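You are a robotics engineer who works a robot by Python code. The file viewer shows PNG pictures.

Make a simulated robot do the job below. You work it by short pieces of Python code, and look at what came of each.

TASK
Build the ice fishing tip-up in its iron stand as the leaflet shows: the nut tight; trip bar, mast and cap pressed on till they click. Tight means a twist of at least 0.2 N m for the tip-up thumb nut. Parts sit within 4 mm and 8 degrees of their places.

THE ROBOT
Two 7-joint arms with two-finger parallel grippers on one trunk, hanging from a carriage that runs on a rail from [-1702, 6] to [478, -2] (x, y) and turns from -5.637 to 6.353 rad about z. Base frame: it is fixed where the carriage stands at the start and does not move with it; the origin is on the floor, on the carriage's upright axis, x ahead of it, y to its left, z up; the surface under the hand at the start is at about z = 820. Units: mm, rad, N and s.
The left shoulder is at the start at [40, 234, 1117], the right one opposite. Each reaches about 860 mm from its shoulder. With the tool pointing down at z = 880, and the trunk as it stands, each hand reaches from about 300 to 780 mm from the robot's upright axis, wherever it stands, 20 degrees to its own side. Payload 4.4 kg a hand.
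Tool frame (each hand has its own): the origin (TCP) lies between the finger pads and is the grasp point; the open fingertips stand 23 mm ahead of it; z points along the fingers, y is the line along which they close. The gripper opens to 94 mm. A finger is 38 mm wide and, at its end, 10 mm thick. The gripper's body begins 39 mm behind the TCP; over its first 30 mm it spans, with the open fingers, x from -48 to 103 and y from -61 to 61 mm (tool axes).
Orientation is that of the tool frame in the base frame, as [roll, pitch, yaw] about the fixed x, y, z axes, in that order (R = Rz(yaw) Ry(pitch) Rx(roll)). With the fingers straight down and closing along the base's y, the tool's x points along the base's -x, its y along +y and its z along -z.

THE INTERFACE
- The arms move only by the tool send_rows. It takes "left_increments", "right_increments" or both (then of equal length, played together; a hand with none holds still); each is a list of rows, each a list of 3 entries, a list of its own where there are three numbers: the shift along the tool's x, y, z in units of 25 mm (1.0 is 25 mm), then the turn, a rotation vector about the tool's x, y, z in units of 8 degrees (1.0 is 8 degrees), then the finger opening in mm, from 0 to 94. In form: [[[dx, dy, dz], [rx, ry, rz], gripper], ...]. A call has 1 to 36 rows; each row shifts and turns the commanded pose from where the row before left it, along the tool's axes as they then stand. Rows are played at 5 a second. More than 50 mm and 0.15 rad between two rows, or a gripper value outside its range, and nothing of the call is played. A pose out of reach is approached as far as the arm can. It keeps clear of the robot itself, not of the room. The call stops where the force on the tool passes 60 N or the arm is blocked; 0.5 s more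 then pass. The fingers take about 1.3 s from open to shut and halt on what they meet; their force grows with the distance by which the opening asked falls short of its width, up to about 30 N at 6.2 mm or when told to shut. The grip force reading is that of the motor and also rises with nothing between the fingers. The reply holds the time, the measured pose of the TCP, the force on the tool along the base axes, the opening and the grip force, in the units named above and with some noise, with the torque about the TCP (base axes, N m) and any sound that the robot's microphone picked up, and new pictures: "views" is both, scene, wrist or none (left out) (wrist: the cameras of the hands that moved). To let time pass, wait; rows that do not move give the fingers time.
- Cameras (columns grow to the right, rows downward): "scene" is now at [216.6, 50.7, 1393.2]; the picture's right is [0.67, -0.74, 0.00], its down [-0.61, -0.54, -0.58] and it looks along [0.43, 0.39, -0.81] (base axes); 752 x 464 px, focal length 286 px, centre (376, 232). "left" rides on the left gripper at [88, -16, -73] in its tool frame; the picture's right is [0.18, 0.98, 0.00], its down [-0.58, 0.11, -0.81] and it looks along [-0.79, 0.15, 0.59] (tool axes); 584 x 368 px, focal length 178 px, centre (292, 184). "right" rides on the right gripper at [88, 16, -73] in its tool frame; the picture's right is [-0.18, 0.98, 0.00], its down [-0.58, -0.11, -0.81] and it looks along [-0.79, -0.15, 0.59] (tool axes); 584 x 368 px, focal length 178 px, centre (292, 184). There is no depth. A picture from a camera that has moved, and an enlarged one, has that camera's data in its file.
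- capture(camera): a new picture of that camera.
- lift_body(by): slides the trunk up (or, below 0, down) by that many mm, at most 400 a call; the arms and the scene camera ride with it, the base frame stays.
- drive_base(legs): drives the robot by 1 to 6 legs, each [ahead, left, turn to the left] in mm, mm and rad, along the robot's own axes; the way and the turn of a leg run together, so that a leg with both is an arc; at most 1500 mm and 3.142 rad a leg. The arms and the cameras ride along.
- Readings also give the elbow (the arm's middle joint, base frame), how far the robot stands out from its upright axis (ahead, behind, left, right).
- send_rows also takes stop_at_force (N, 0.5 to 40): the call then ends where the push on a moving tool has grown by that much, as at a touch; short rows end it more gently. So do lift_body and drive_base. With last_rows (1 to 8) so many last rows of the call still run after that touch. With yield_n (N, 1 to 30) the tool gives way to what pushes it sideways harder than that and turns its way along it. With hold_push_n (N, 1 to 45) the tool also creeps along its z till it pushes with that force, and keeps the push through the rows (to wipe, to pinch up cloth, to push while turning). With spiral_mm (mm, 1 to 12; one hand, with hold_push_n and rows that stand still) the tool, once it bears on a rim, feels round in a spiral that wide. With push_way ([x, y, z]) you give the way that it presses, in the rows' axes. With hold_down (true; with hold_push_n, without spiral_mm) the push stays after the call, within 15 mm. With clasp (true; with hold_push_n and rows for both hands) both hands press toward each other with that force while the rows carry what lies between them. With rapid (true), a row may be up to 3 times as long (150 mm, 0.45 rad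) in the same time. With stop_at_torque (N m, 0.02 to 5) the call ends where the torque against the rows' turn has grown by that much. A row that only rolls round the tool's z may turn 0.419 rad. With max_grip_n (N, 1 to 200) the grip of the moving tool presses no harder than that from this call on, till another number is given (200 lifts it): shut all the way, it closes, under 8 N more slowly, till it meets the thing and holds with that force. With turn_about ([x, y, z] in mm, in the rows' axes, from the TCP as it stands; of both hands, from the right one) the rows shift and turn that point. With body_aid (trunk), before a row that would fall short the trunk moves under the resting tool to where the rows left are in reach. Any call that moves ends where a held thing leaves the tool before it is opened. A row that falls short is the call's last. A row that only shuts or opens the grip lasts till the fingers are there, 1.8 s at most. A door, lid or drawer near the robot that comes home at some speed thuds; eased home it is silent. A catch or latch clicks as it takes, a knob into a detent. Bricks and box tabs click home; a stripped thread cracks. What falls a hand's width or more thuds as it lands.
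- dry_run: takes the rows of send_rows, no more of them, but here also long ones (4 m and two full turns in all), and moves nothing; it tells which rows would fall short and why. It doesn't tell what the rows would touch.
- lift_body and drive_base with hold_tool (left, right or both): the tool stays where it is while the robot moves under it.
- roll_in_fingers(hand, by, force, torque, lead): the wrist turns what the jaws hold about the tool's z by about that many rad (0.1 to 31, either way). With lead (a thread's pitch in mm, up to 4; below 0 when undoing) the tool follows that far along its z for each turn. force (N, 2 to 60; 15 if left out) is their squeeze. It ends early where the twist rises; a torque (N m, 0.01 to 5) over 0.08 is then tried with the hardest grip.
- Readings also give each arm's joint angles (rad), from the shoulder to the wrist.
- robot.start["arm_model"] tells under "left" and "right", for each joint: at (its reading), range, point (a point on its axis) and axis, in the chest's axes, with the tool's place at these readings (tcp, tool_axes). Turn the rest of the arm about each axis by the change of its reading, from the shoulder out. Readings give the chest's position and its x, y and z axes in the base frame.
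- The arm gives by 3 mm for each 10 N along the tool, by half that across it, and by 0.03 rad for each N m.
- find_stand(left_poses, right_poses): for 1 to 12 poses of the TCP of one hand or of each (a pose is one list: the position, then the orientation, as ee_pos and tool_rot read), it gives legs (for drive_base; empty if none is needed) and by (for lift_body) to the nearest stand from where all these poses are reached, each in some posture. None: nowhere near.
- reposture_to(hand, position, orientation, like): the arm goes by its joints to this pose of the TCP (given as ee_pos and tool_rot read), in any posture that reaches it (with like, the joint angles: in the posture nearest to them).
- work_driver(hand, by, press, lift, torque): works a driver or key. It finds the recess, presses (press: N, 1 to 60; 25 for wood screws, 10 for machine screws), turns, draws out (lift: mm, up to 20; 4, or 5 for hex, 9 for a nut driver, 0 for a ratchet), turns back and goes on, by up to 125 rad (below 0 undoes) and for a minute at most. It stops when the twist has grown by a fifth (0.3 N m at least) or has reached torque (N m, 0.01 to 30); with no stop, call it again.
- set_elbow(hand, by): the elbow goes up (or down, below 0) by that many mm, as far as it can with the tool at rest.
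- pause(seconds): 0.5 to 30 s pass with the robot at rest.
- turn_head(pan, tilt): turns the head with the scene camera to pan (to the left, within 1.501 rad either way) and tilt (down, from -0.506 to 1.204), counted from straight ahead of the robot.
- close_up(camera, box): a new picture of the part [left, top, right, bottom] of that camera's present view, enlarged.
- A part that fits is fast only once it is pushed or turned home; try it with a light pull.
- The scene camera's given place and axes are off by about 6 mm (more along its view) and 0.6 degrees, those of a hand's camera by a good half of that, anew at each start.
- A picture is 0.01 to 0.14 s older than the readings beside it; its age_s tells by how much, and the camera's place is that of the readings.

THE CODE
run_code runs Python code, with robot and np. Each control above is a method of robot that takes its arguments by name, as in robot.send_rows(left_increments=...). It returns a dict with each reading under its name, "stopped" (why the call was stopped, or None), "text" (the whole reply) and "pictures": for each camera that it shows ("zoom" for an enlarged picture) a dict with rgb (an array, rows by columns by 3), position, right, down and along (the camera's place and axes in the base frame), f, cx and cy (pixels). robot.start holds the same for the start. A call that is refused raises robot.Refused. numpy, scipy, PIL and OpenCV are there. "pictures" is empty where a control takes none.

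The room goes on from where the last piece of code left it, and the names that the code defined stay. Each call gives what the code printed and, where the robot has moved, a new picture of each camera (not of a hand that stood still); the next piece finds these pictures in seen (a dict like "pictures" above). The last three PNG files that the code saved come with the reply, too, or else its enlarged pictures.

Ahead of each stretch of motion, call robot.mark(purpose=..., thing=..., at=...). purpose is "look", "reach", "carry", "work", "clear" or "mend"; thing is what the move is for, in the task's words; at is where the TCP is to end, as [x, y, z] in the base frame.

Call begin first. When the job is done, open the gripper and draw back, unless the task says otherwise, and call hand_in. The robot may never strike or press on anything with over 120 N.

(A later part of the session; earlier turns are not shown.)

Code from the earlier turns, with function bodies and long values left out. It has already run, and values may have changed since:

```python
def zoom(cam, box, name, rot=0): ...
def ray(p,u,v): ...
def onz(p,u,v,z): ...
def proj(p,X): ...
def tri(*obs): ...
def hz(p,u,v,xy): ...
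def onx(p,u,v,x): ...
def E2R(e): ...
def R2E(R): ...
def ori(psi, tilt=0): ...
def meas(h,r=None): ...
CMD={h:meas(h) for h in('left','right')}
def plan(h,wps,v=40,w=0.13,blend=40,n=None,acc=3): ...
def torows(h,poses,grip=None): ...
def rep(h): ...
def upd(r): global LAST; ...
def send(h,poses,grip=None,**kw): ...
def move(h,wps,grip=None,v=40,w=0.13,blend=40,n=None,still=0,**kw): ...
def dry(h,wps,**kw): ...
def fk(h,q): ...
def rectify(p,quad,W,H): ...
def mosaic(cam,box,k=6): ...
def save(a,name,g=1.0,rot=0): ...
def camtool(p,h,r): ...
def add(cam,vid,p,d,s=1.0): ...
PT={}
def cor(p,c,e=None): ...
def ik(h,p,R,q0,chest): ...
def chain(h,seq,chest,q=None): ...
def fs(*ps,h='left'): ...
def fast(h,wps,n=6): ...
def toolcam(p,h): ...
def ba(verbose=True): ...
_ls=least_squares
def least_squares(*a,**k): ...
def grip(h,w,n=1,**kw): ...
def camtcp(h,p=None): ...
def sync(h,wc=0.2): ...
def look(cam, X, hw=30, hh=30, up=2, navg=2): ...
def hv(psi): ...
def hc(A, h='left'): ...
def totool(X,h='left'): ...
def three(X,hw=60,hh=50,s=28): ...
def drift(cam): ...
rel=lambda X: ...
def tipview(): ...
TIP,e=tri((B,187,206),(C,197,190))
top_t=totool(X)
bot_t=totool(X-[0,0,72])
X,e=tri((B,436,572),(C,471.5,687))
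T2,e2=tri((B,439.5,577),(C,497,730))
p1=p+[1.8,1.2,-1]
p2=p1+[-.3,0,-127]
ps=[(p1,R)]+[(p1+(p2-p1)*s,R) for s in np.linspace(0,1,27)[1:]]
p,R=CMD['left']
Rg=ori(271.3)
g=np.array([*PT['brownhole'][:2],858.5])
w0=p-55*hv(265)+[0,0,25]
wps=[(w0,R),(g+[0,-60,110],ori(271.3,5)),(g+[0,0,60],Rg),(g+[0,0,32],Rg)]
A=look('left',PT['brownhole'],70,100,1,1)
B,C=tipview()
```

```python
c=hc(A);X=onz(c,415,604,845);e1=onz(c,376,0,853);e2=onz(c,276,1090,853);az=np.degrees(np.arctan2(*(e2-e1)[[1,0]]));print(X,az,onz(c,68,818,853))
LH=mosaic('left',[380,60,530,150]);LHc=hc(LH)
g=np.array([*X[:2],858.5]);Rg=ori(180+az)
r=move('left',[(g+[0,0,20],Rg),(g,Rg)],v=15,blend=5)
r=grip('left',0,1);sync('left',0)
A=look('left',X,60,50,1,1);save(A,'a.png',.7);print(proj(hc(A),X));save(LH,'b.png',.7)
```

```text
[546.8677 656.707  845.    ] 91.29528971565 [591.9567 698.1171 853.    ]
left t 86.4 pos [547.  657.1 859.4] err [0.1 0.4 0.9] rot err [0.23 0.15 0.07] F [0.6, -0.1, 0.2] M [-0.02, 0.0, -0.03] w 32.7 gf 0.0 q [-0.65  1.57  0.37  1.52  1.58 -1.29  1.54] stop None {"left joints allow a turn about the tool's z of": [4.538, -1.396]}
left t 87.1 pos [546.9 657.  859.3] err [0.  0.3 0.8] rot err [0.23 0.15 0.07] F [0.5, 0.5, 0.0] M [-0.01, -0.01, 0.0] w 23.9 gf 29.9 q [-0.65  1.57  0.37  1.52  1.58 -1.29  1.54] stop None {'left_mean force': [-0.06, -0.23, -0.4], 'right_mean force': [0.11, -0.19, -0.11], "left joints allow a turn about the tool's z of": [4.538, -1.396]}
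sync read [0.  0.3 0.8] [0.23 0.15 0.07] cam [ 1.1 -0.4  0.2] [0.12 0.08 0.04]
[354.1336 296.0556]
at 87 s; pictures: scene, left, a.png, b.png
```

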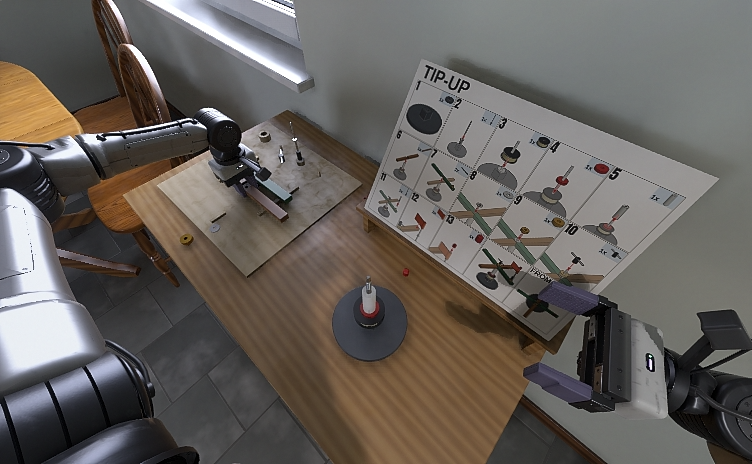

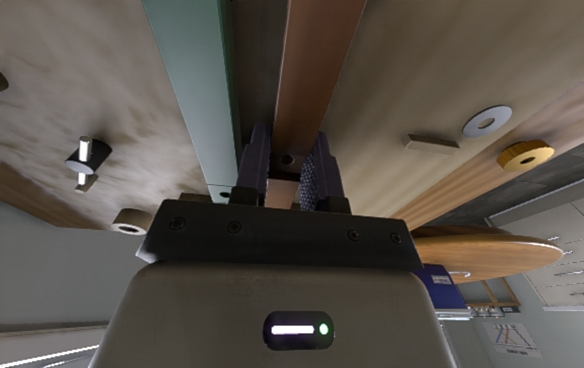

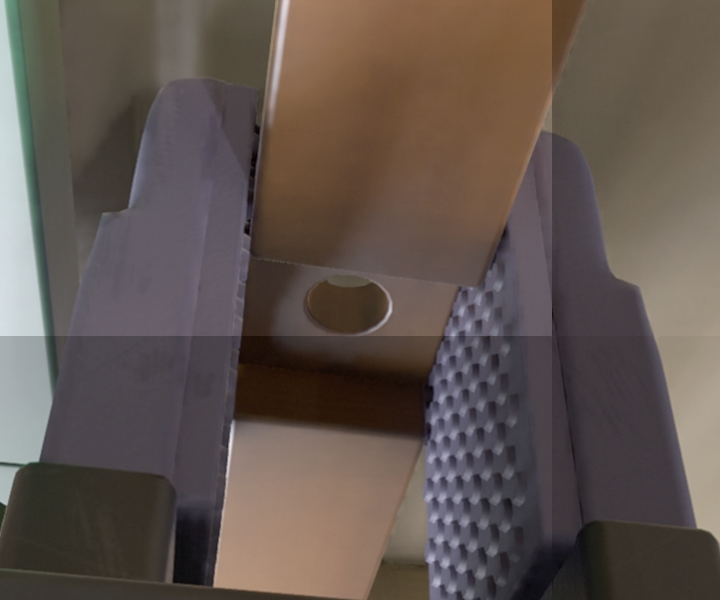

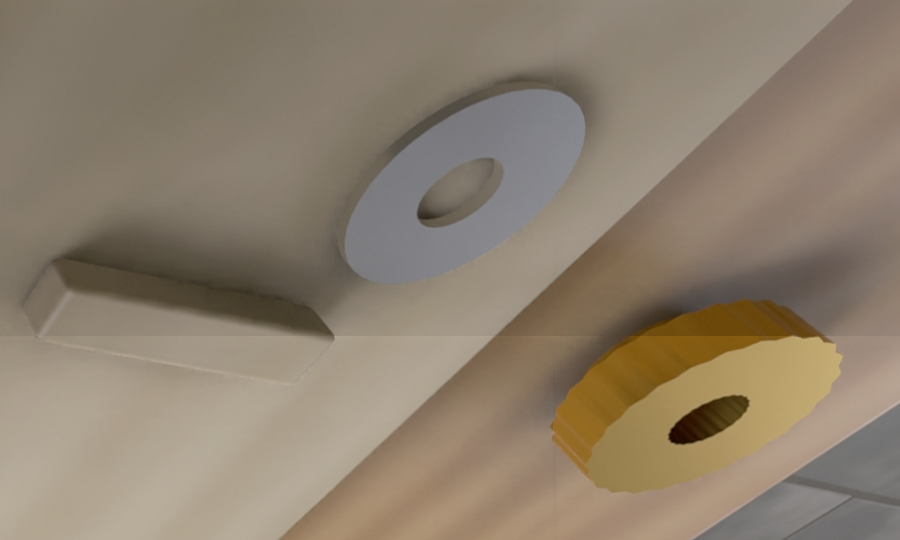

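```python
X=onz(hc(A),348,305,845);top_t=totool(X);bot_t=totool(X-[0,0,8]);p,R=CMD['left'];print(top_t)
KO=np.array([1.8,.4,0]);Rp=ori(199);tp=TIP+KO+[0,0,7]-Rp@bot_t
robot.mark(purpose='carry',thing='brown bar',at=tp.tolist())
wps=[(p+[0,0,90],R),([530,520,1040],ori(255)),(tp+[0,60,18],ori(205)),(tp,Rp)];fast('left',wps)
r=move('left',wps)
sync('left')
A,B,C=three(TIP+[0,0,10],s=30)
print(proj(hc(A),CMD['left'][0]+CMD['left'][1]@top_t),proj(hc(A),TIP),proj(B,TIP),proj(C,TIP))
```

```text
[-1.569   0.0674 14.0089]
every row is in reach
left t 91.3 pos [ 510.   178.9 1054.9] err [0.1 2.4 0.3] rot err [-0.18  0.06  0.23] F [-0.9, -0.2, -0.7] M [0.01, -0.02, 0.01] w 23.9 gf 29.3 q [-0.75  2.38  0.98  2.38  2.01 -1.21  1.7 ] stop None {"left joints allow a turn about the tool's z of": [4.712, -1.396]}
sync read [0.1 2.4 0.3] [-0.18  0.06  0.23] cam [-1.8  1.2 -0.4] [-0.04 -0.16  0.19]
[371.9953 335.0004] [364.7828 235.4549] [356.0935 402.6381] [372.3443 446.9241]
at 91 s; pictures: scene, left, a.png, b.png
```

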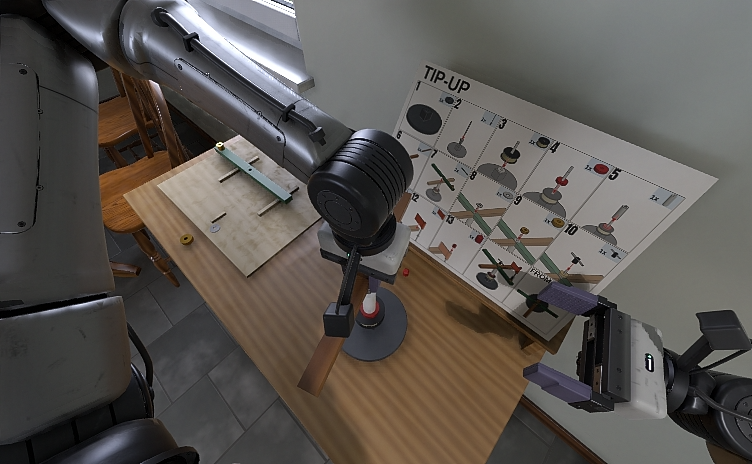

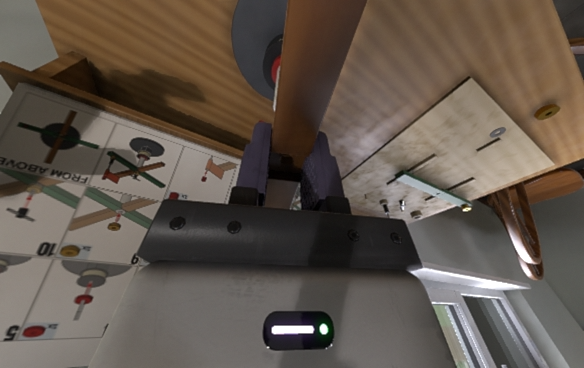

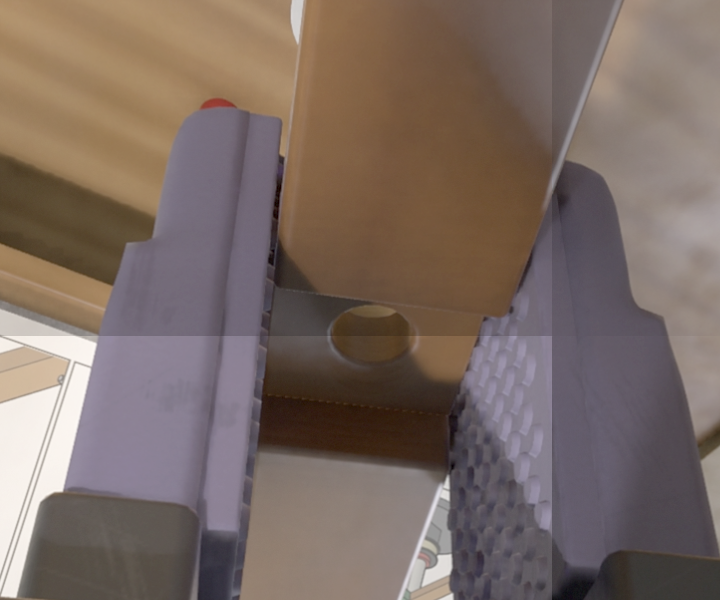

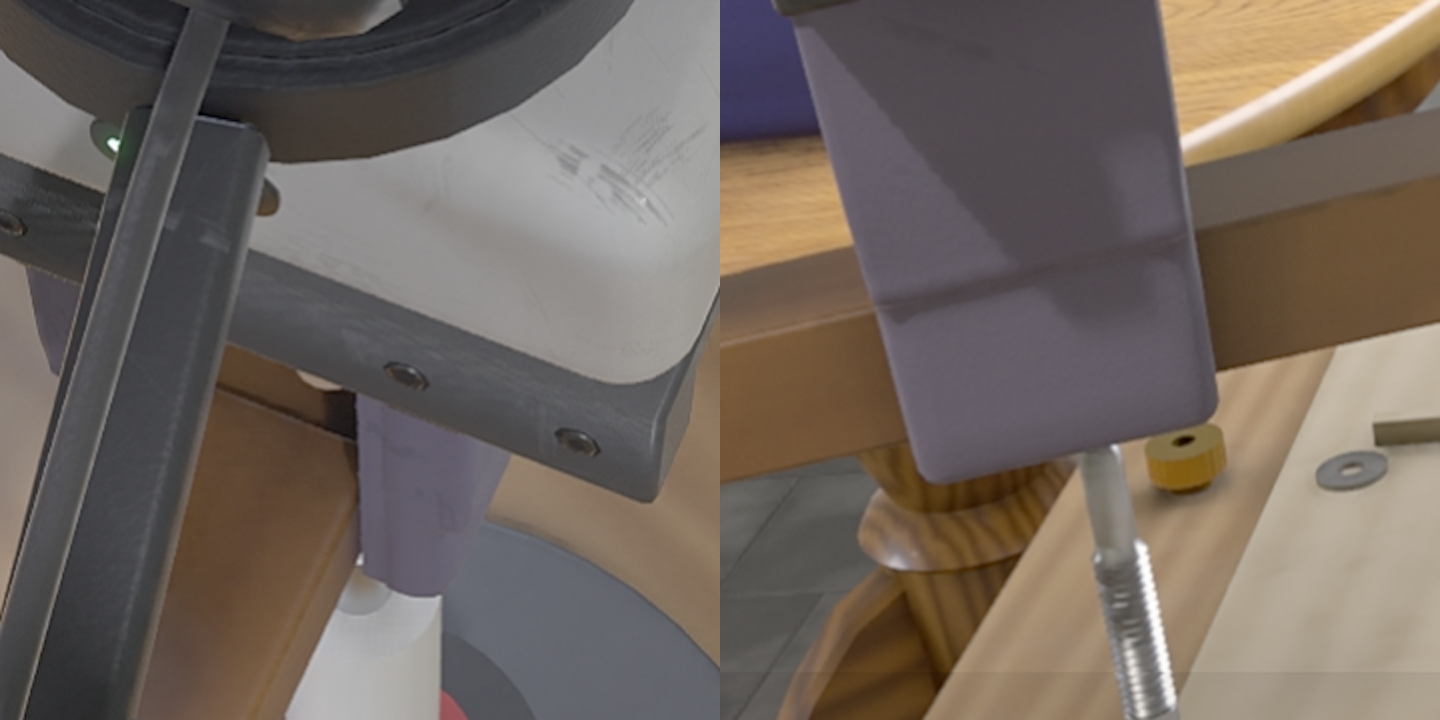

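```python
DU={'scene':np.array([-.7,6.3]),'right':np.array([4.7,-5.])}
def handoff(obs):
    p,R=CMD['left']
    def f(d):
        r=[]
        for cam,P,Xt,uv,wt in obs: r+=list((proj(P,p+d+R@np.array(Xt))+DU[cam]-uv)*wt)
        return np.r_[r,d[2]*2]
    s=_ls(f,np.zeros(3));print('res',s.fun.round(1));return s.x
d=handoff([('scene',B,PT['tB'],(406,375),1),('scene',B,PT['tA'],(577,442),1),('right',C,[18.7,-20,20],(915-720,460),.7),('right',C,[-18.7,-20,20],(1217-720,398),.7)])
p,R=CMD['left'];print(d,'hole-tip',p+d+R@bot_t-TIP,'kin',p+R@bot_t-TIP-KO)
print('hole edge',onz(B,330+.7,389-6.3,1041)+4.5*hv(45)-TIP)
```

```text
res [-2.6 -0.5  2.9 -0.1  4.7  1.7 -5.6 -1.2 -0. ]
[-3.3204  0.3762 -0.0063] hole-tip [-2.1887  2.2163  6.9253] kin [-0.6684  1.4402  6.9316]
hole edge [-2.3334  1.7562 15.3796]
at 91 s; pictures: none, as the robot has not moved
```

```python
p1=p+[2.1,-1.9,-1];p2=p1+[0,0,-57]
robot.mark(purpose='carry',thing='brown bar',at=p2.tolist())
ps=[(p1,R)]+[(p1+(p2-p1)*s,R) for s in np.linspace(0,1,15)[1:]]
r=send('left',ps,stop_at_force=5)
sync('left',0)
A,B,C=three(CMD['left'][0]+CMD['left'][1]@top_t,s=30)
```

```text
left t 94.7 pos [512.  175.1 996.6] err [ 0.7 -0.9  0. ] rot err [0.12 0.05 0.  ] F [-0.9, 1.9, 0.6] M [0.04, 0.01, 0.01] w 23.9 gf 29.7 q [-0.86  2.43  0.91  2.41  1.83 -1.1   1.78] stop None {"left joints allow a turn about the tool's z of": [4.712, -1.222]}
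sync read [ 0.7 -0.9  0. ] [0.12 0.05 0.  ] cam [ 0.3 -1.4 -0.3] [0.22 0.09 0.02]
at 95 s; pictures: scene, left, a.png, b.png
```

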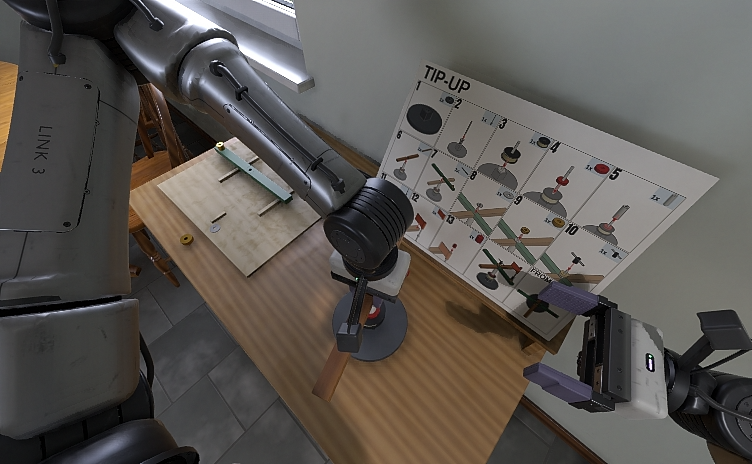

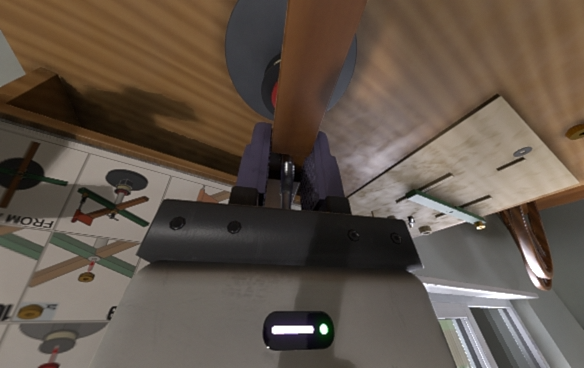

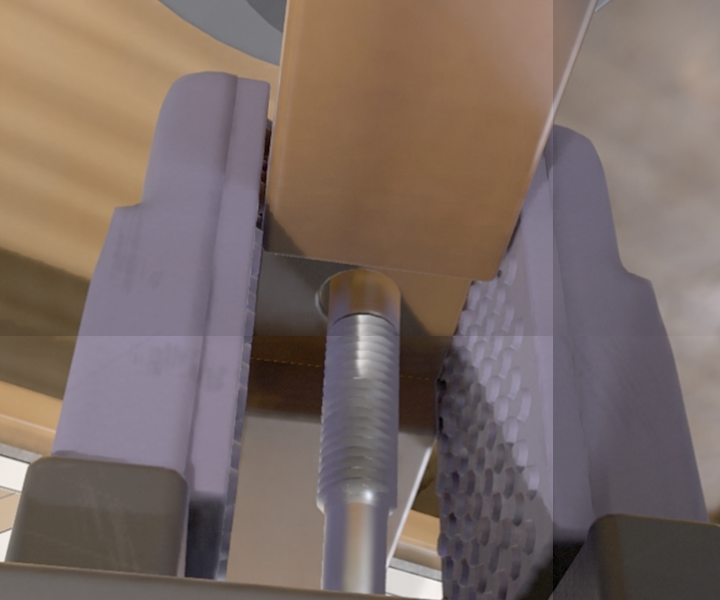

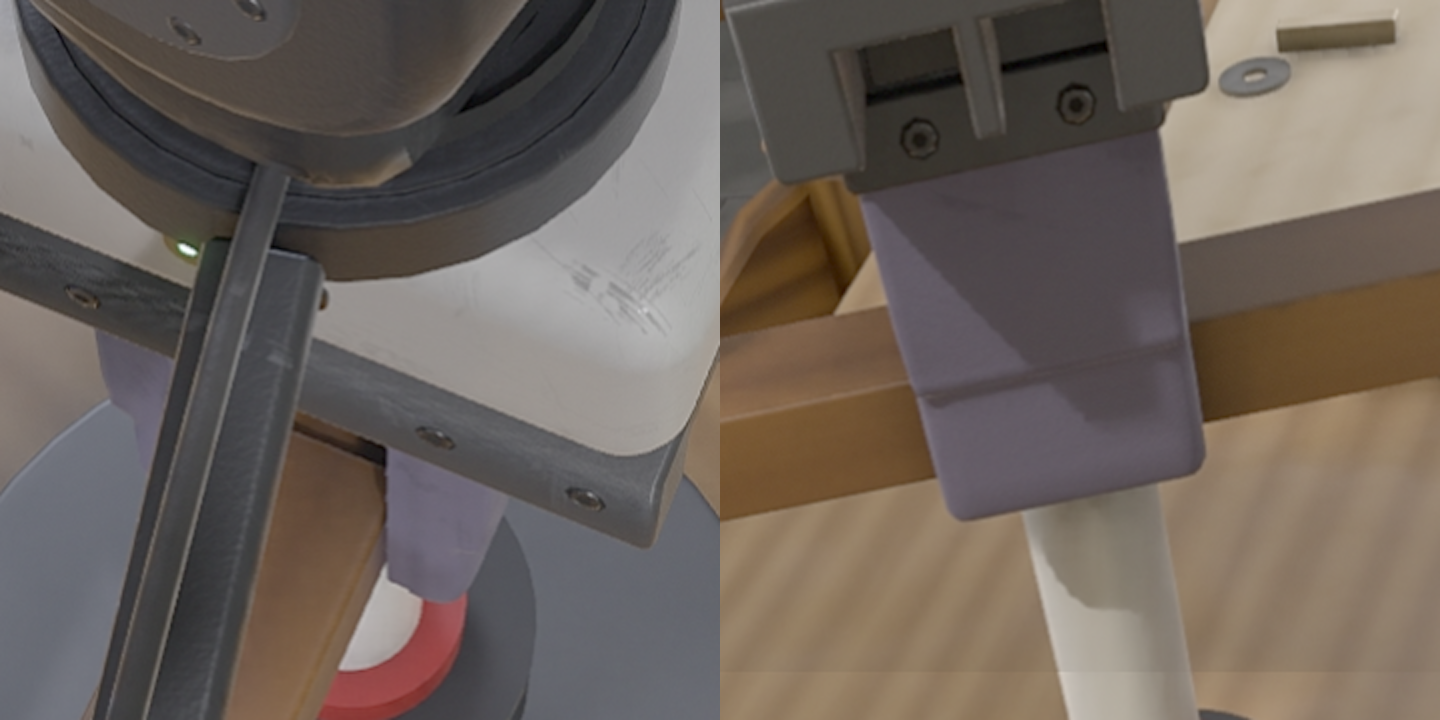

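```python
p,R=CMD['left'];Rg=ori(92.2);g=np.array([*PT['greenhole'][:2],858.5])+36*hv(92.2)
w0=p+[0,0,85]
wps=[(w0,R),([540,400,1060],ori(160)),(g+[0,-30,90],ori(95)),(g+[0,0,32],Rg)]
fast('left',wps[:2]+[(g,Rg),(g+[0,0,100],Rg),(TIP+[0,0,35]+36*hv(109),ori(109)),(TIP+[0,0,-30]+36*hv(109),ori(109))])
robot.mark(purpose='clear',thing='brown bar',at=w0.tolist())
r=grip('left',40)
robot.mark(purpose='reach',thing='green bar',at=g.tolist())
r=move('left',wps,blend=22)
sync('left')
A=look('left',PT['greenhole'],70,70,1,1);save(A,'a.png',.7);print(proj(hc(A),PT['greenhole']))
B=look('scene',TIP-[0,0,35],75,115,1,1);save(B,'b.png',.7);print(proj(B,TIP))
```

```text
every row is in reach
left t 95.7 pos [511.5 175.2 995.9] err [-0.3  0.4 -0.5] rot err [-0.19 -0.37 -0.29] F [-0.8, -0.3, -0.4] M [0.0, -0.03, 0.01] w 40.2 gf 0.1 q [-0.86  2.42  0.91  2.41  1.83 -1.1   1.78] stop None {'left_mean force': [-0.22, 0.4, -0.36], 'right_mean force': [-0.02, -0.03, -0.07], "left joints allow a turn about the tool's z of": [4.712, -1.222]}
left t 100.5 pos [590.3 733.1 889.7] err [ 2.1 -1.  -0.8] rot err [-0.17 -0.04 -0.24] F [0.1, 0.8, 0.5] M [0.01, 0.01, 0.01] w 40.2 gf 0.2 q [-0.97  1.84  0.47  1.09  1.97 -1.2  -1.92] stop None {"left joints allow a turn about the tool's z of": [1.047, -5.236]}
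sync read [ 2.1 -1.  -0.8] [-0.17 -0.04 -0.24] cam [ 2.2 -2.1 -2.6] [-0.17 -0.16 -0.27]
[424.3136 421.028 ]
[448.0467 627.319 ]
at 101 s; pictures: scene, left, a.png, b.png
```

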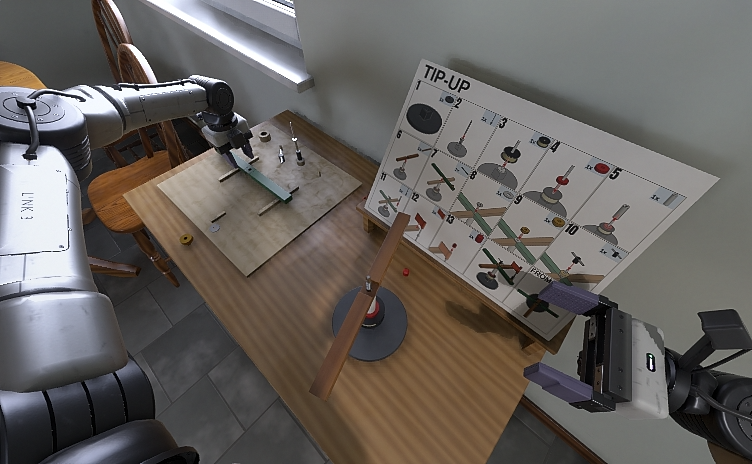

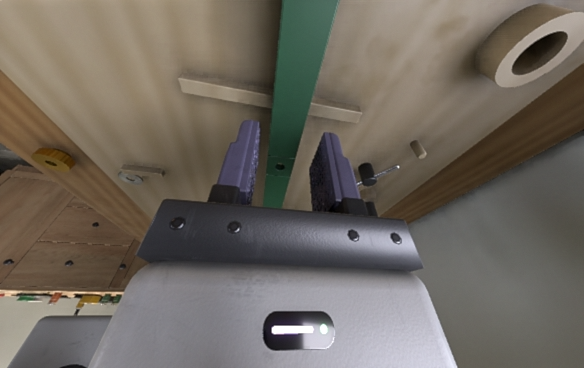

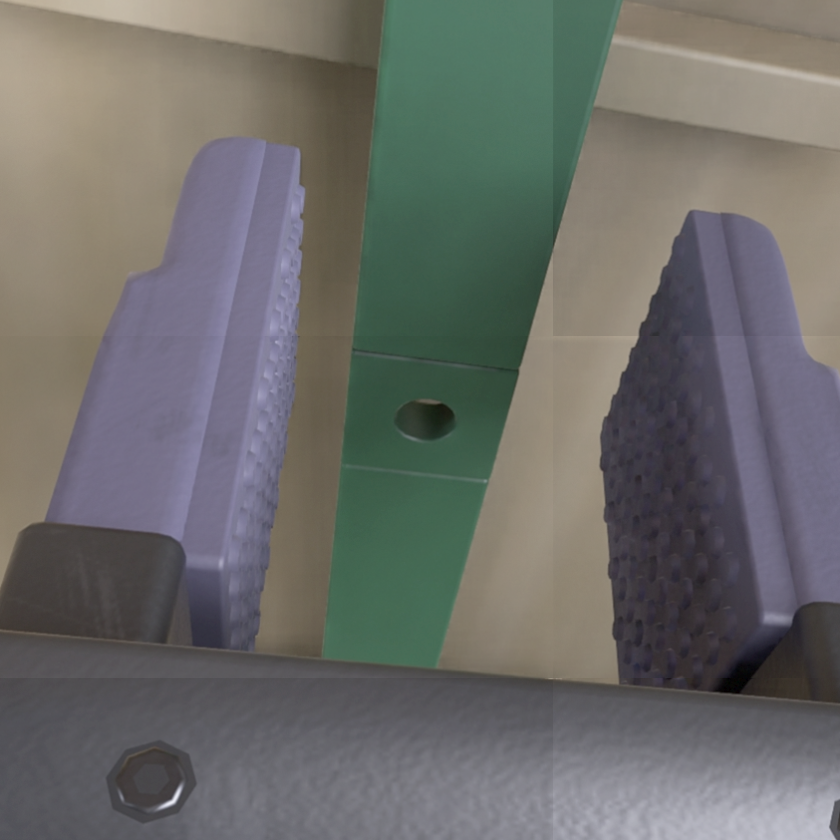

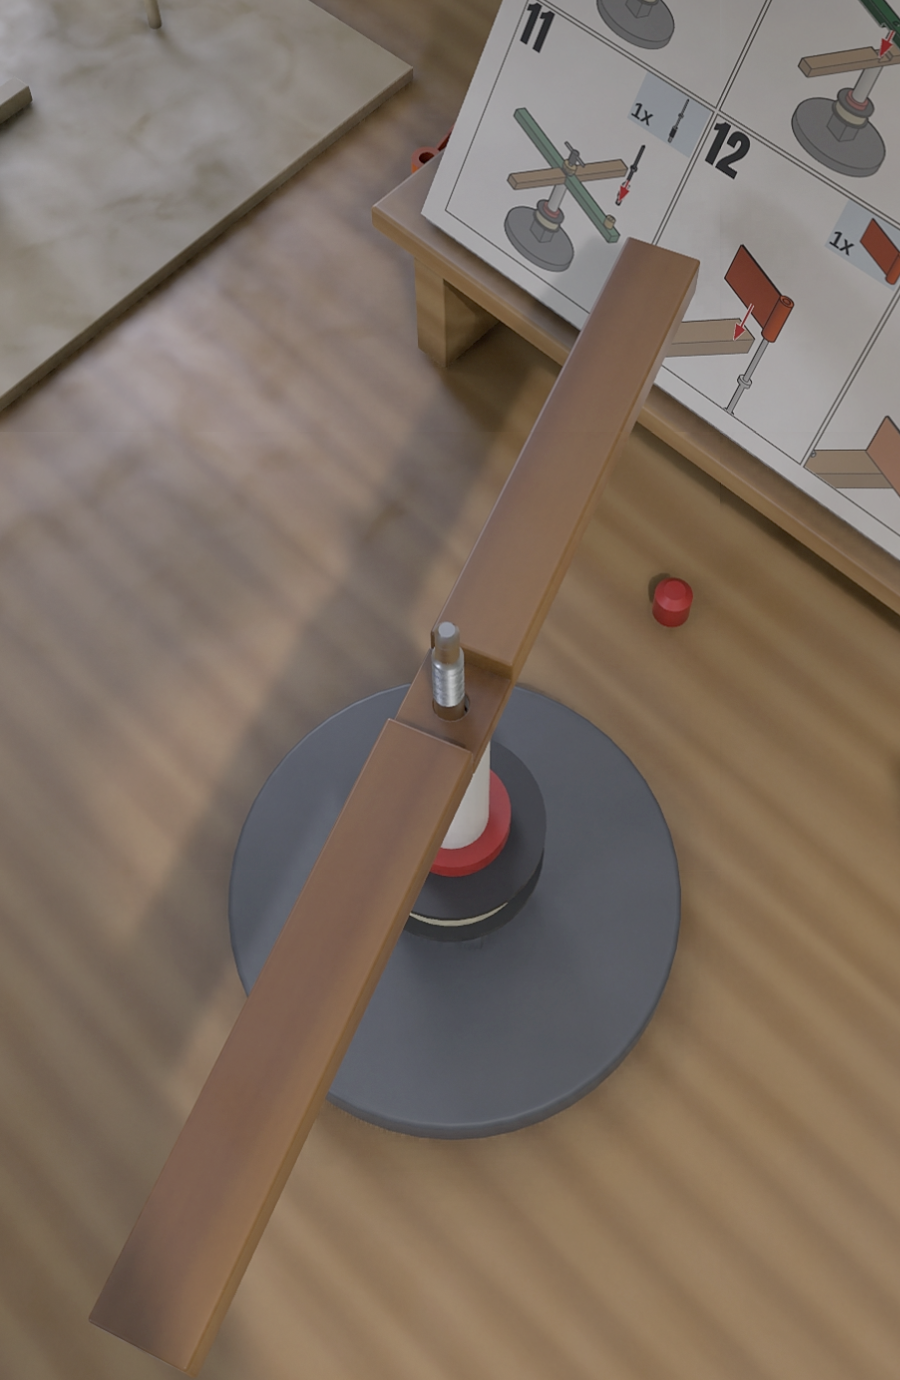

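```python
Q=[onz(B,u,v-3,991) for u,v in((627,238),(698,260),(89,1319),(190,1371))];az_b=np.degrees(np.arctan2(*(Q[0]+Q[1]-Q[2]-Q[3])[[1,0]]));print('brown az',az_b,np.mean(Q,0),np.linalg.norm(Q[0]-Q[2]))
c=hc(A);X=onz(c,425,420,853);e1=onz(c,385,0,853);e2=onz(c,322,655,853);az=np.degrees(np.arctan2(*(e1-e2)[[1,0]]));print(X,az)
g=np.array([*X[:2],863.3])+36*hv(az);Rg=ori(az)
r=move('left',[(g+[0,0,18],Rg),(g,Rg)],v=15,blend=5)
r=grip('left',0,1);sync('left',0)
A=look('left',X,60,50,1,1);save(A,'a.png',.7);print(proj(hc(A),X))
```

```text
brown az 18.842501607848376 [509.4232 176.2065 991.    ] 316.2644240612471
[589.7046 698.1826 853.    ] 92.29544961079236
left t 101.8 pos [588.6 733.5 864.1] err [ 0.3 -0.7  0.8] rot err [-0.06 -0.04  0.29] F [-0.3, 0.3, 0.0] M [0.0, 0.0, 0.02] w 40.2 gf 0.2 q [-1.03  1.87  0.41  1.06  2.06 -1.11 -1.95] stop None {"left joints allow a turn about the tool's z of": [1.047, -5.236]}
left t 102.6 pos [588.6 733.5 864.1] err [ 0.3 -0.7  0.8] rot err [-0.06 -0.04  0.18] F [-0.1, 0.0, 0.1] M [0.03, 0.02, 0.0] w 23.3 gf 30.1 q [-1.03  1.87  0.41  1.06  2.06 -1.11 -1.95] stop None {'left_mean force': [0.12, -0.05, 0.22], 'right_mean force': [-0.33, -0.09, -0.14], "left joints allow a turn about the tool's z of": [1.047, -5.236]}
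sync read [ 0.3 -0.7  0.8] [-0.06 -0.04  0.18] cam [-0.7 -0.1  0.2] [-0.07 -0.01  0.12]
[356.4789 299.3678]
at 103 s; pictures: scene, left, a.png
```

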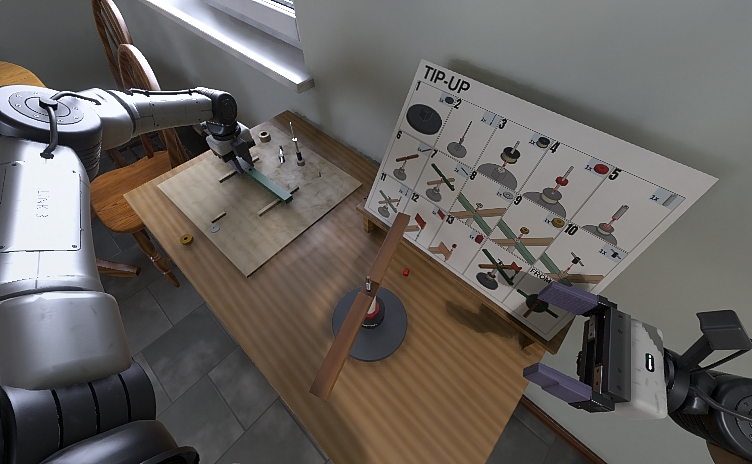

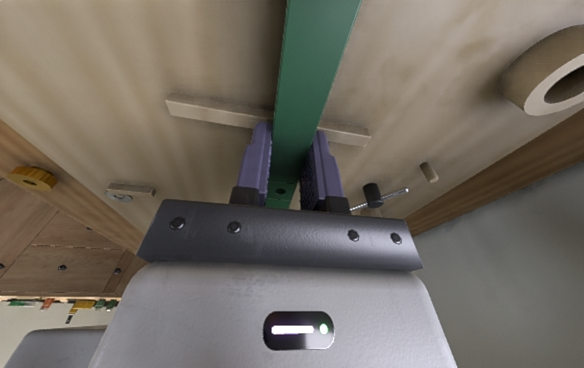

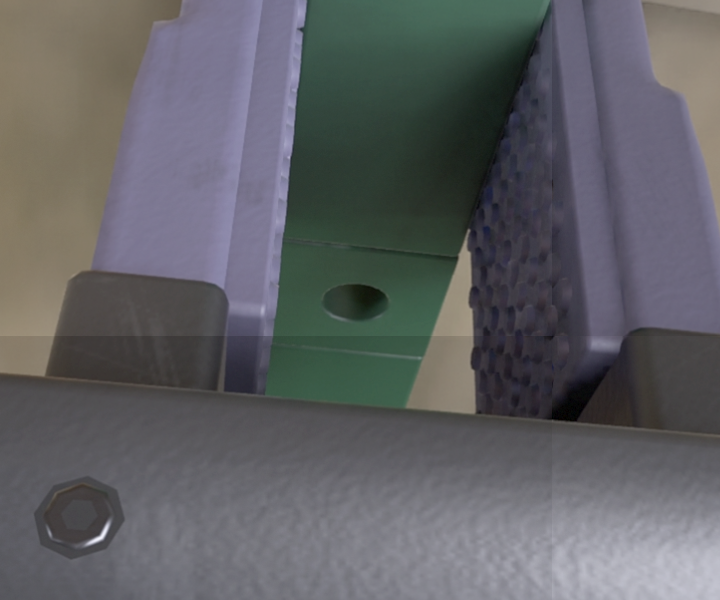

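```python
X=onz(hc(A),355.5,302,853);top_t=totool(X);bot_t=totool(X-[0,0,16]);p,R=CMD['left'];print(top_t)
Rp=ori(108.9);tp=TIP+KO+[0,0,6]-Rp@bot_t
robot.mark(purpose='carry',thing='green bar',at=tp.tolist())
wps=[(p+[0,0,110],R),([525,520,1080],ori(102)),(tp+[0,30,18],Rp),(tp,Rp)];fast('left',wps)
r=move('left',wps)
sync('left')
A,B,C=three(TIP+[0,0,0],s=34)
print(proj(hc(A),CMD['left'][0]+CMD['left'][1]@top_t),proj(hc(A),TIP),proj(B,TIP),proj(C,TIP))
```

```text
[-36.3011   0.0305  10.8448]
every row is in reach
left t 107.0 pos [ 498.1  213.6 1057.8] err [-1.5  2.3 -0.7] rot err [ 0.12  0.   -0.15] F [-0.8, 0.0, -0.8] M [0.08, -0.01, 0.01] w 23.2 gf 29.9 q [-0.49  2.39  0.7   2.42  2.09 -1.09 -0.05] stop None {"left joints allow a turn about the tool's z of": [3.142, -3.142]}
sync read [-1.5  2.3 -0.7] [ 0.12  0.   -0.15] cam [ 0.  -0.1 -0.7] [ 0.17  0.03 -0.2 ]
[367.4955 415.9999] [362.1753 301.1708] [404.0935 402.6381] [408.3443 410.9241]
at 107 s; pictures: scene, left, a.png, b.png
```

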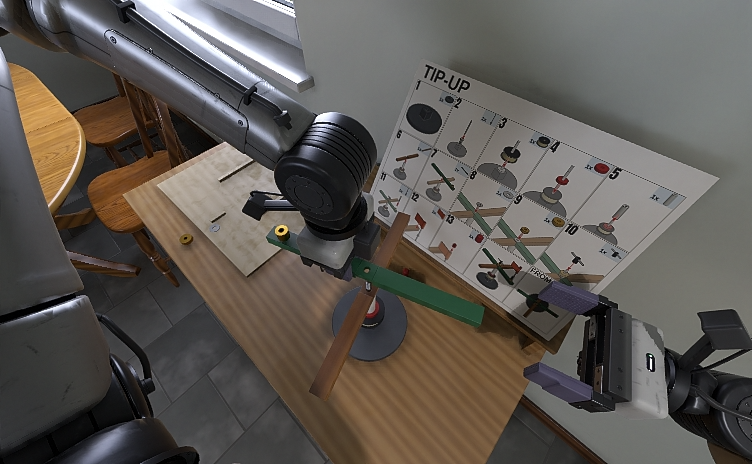

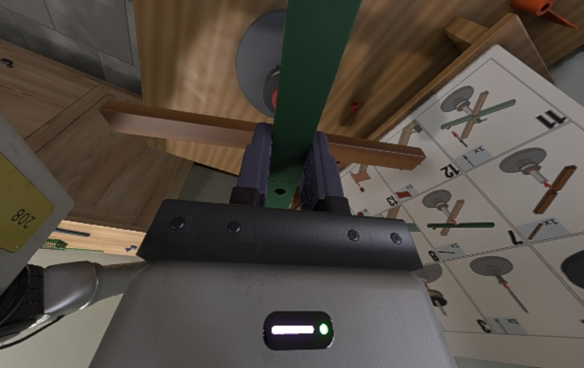

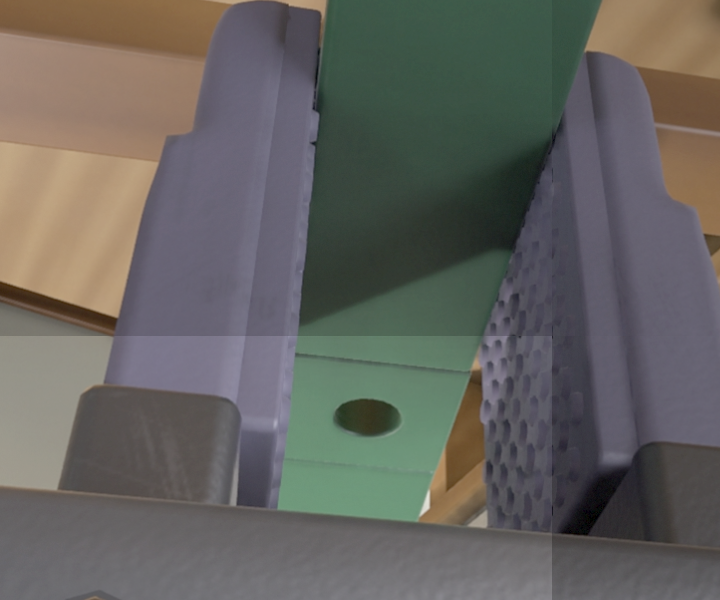

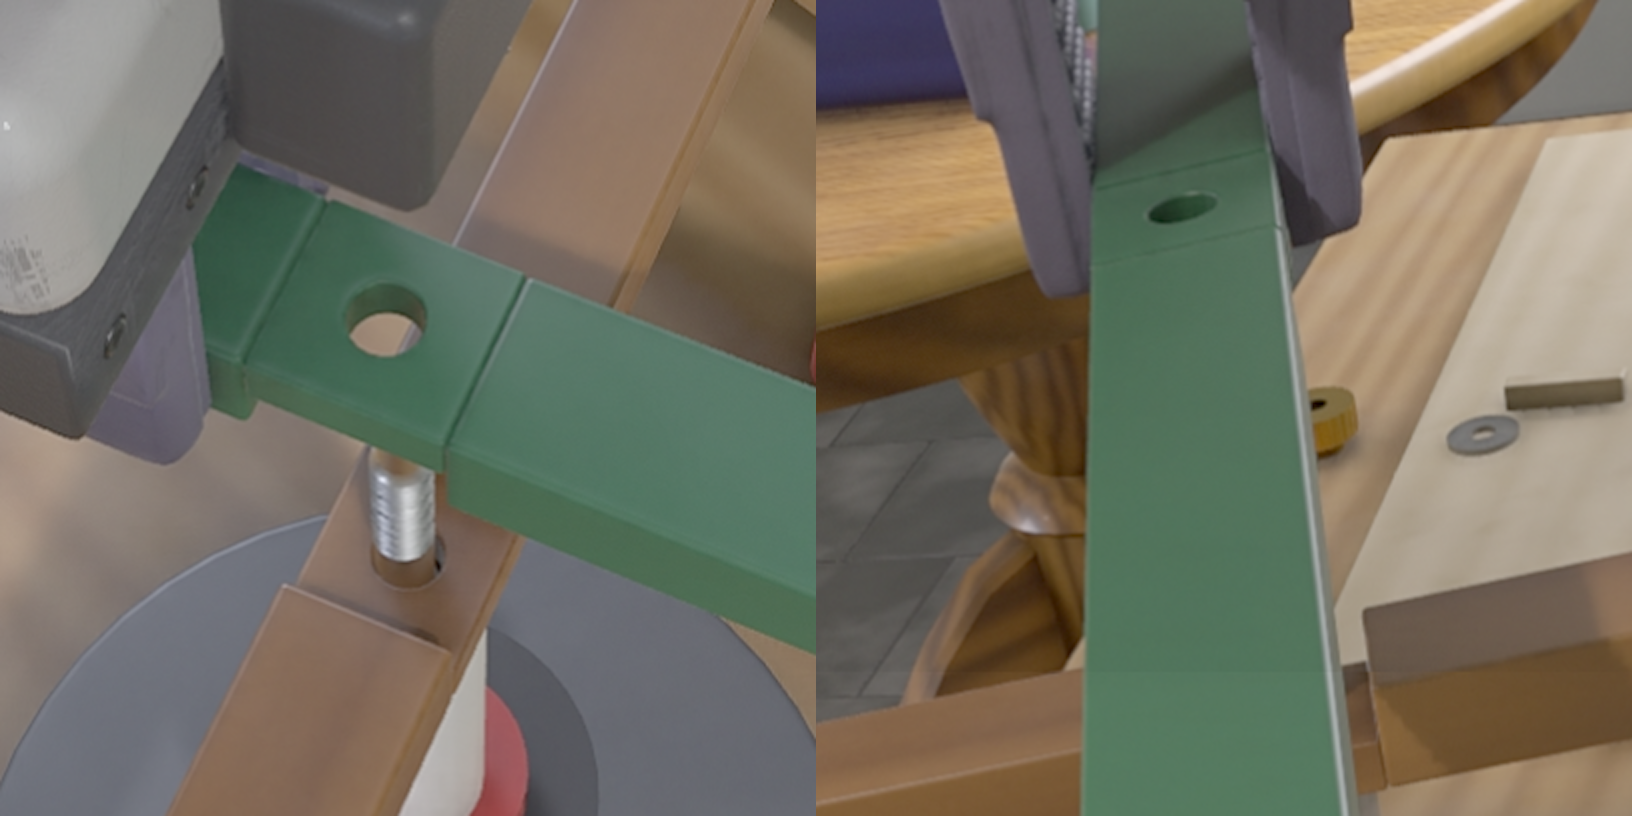

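```python
def tri2(B,b,C,c): return tri((B,*(np.array(b)-DU['scene'])),(C,*(np.array(c)-DU['right'])))
X,e=tri2(B,(385.5,320),C,(1181.5-816,207.5));print(X-TIP,e)
bh=onz(B,409.5+.7,555-6.3,983);print('brown hole',bh-TIP,'shaft',onz(B,404+.7,533-6.3,989)-TIP)
a,b=onz(B,240,165,X[2]),onz(B,815,391,X[2]);print(np.degrees(np.arctan2(*(a-b)[[1,0]])))
p,R=CMD['left'];tgt=(TIP+bh)/2
p1=p+np.r_[(tgt-X)[:2],-3];p2=p1+[0,0,-(X[2]-3-989.5)]
robot.mark(purpose='carry',thing='green bar',at=p2.tolist())
ps=[(p1,R)]+[(p1+(p2-p1)*s,R) for s in np.linspace(0,1,15)[1:]]
r=send('left',ps,stop_at_force=6)
sync('left',0)
A,B,C=three(CMD['left'][0]+CMD['left'][1]@top_t,s=30)
```

```text
[-1.2955  1.1462 23.0718] [0.0, 0.0]
brown hole [  0.1917  -0.0715 -42.6204] shaft [  0.0459   0.6524 -36.6204]
108.29507289189546
left t 110.5 pos [ 499.8  210.3 1000.4] err [-0.6 -0.7  1.7] rot err [-0.04  0.11 -0.01] F [0.2, 0.1, -1.6] M [0.0, 0.02, 0.01] w 23.2 gf 30.8 q [-0.71  2.36  0.74  2.46  1.86 -1.06  0.1 ] stop None {"left joints allow a turn about the tool's z of": [3.142, -2.967]}
sync read [-0.6 -0.7  1.7] [-0.04  0.11 -0.01] cam [ 0.3 -0.2  1.7] [ 0.06  0.06 -0.12]
at 111 s; pictures: scene, left, a.png, b.png
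```

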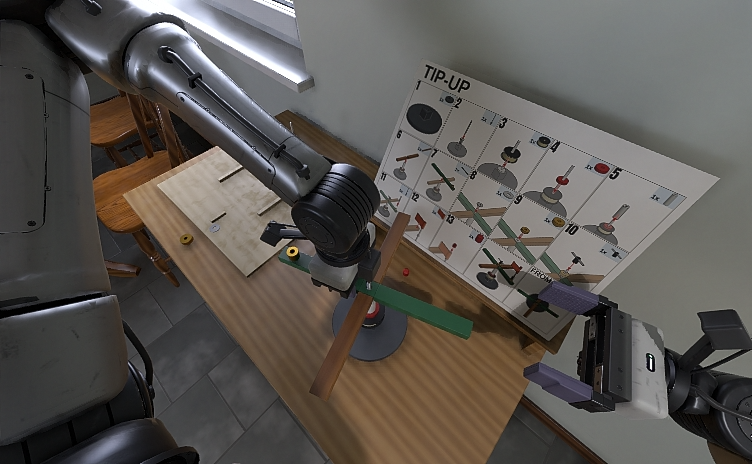

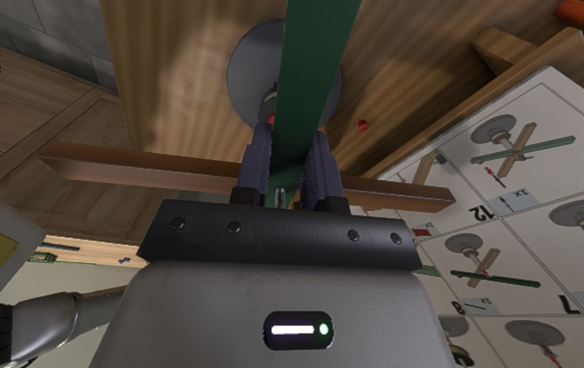

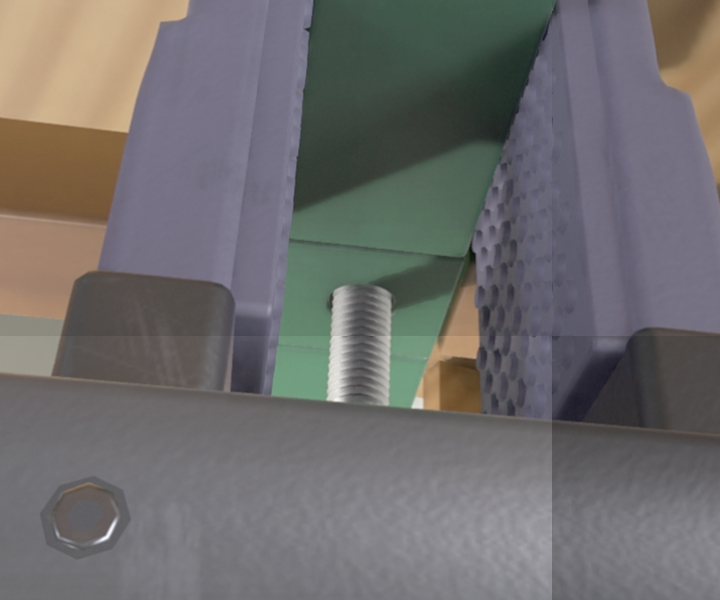

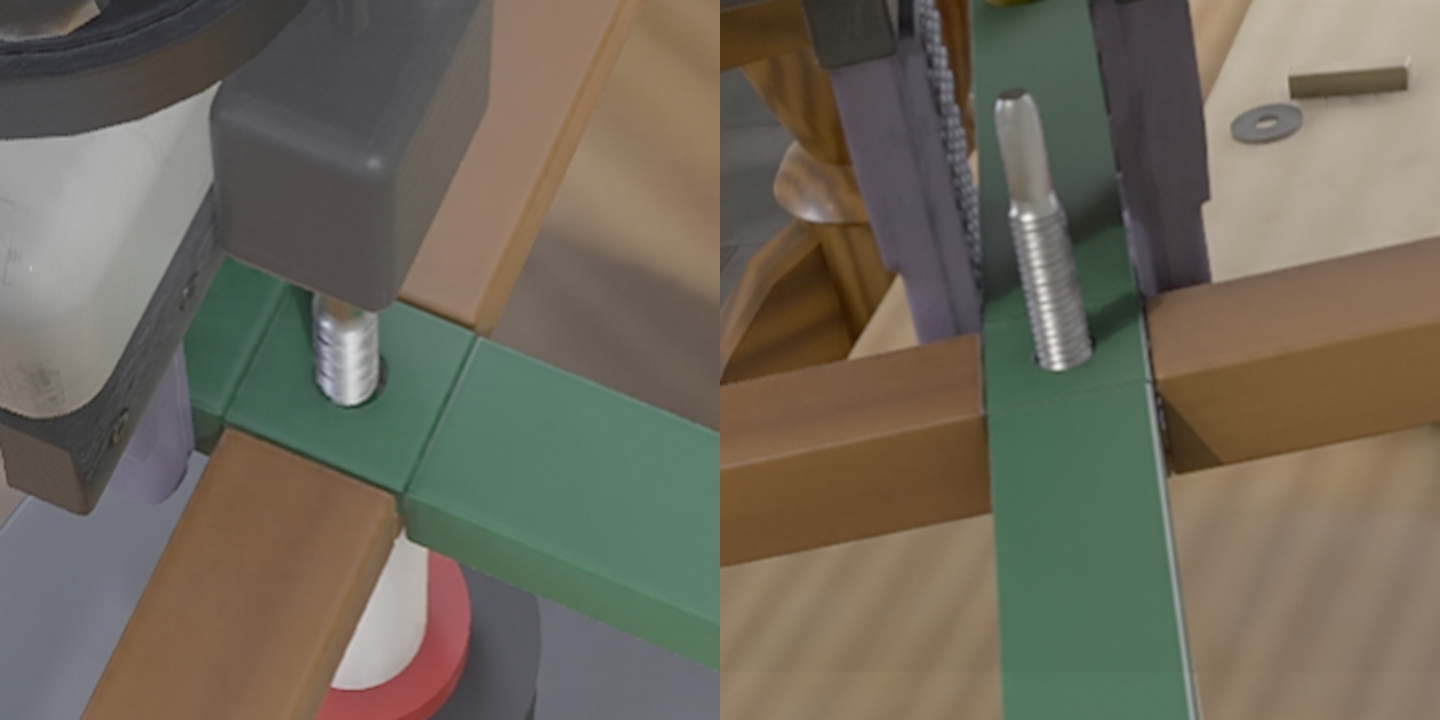

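```python
p,R=CMD['left'];Rg=ori(91);W=np.array([422.8,613,829.2]);g=np.array([*W[:2],851])-6*hv(91)
w0=p+[0,0,70]+6*hv(109)
wps=[(w0,R),([450,450,1060],ori(100)),(g+[0,-10,90],Rg),(g+[0,0,22],Rg)]
fast('left',wps+[(g,Rg)])
robot.mark(purpose='clear',thing='green bar',at=w0.tolist())
r=grip('left',36)
robot.mark(purpose='reach',thing='washer',at=g.tolist())
r=move('left',wps,blend=25)
sync('left')
A=look('left',W,70,70,1,1);save(A,'a.png',.7);print(proj(hc(A),W))
B=look('scene',TIP-[0,0,25],28,28,2);C=look('right',TIP-[0,0,25],28,28,2);save(np.hstack([B['rgb'],C['rgb']]),'b.png',.6);print(proj(B,TIP)+DU['scene'],proj(C,TIP)+DU['right'])
```

```text
every row is in reach
left t 111.3 pos [ 499.7  210.1 1000.2] err [-0.5 -0.5 -0.2] rot err [-0.05  0.03  0.05] F [0.4, 0.0, 0.4] M [-0.01, 0.03, 0.02] w 36.2 gf 0.1 q [-0.71  2.36  0.74  2.46  1.85 -1.06  0.1 ] stop None {'left_mean force': [-0.19, -0.14, -0.12], 'right_mean force': [0.2, 0.09, 0.29], "left joints allow a turn about the tool's z of": [3.142, -2.967]}
left t 115.4 pos [423.1 607.  870.9] err [ 0.2 -0.  -2.1] rot err [-0.29  0.03 -0.19] F [1.2, -0.2, 0.0] M [0.03, -0.01, 0.02] w 36.2 gf 0.1 q [-0.85  1.07  0.93  1.97  1.28 -1.7  -1.57] stop None {"left joints allow a turn about the tool's z of": [1.396, -4.712]}
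sync read [ 0.2 -0.  -2.1] [-0.29  0.03 -0.19] cam [ 0.   0.1 -2.6] [-0.33  0.14 -0.15]
[419.938  419.0018]
[331.3935 252.9381] [305.0443 141.9241]
at 115 s; pictures: scene, left, a.png, b.png
```

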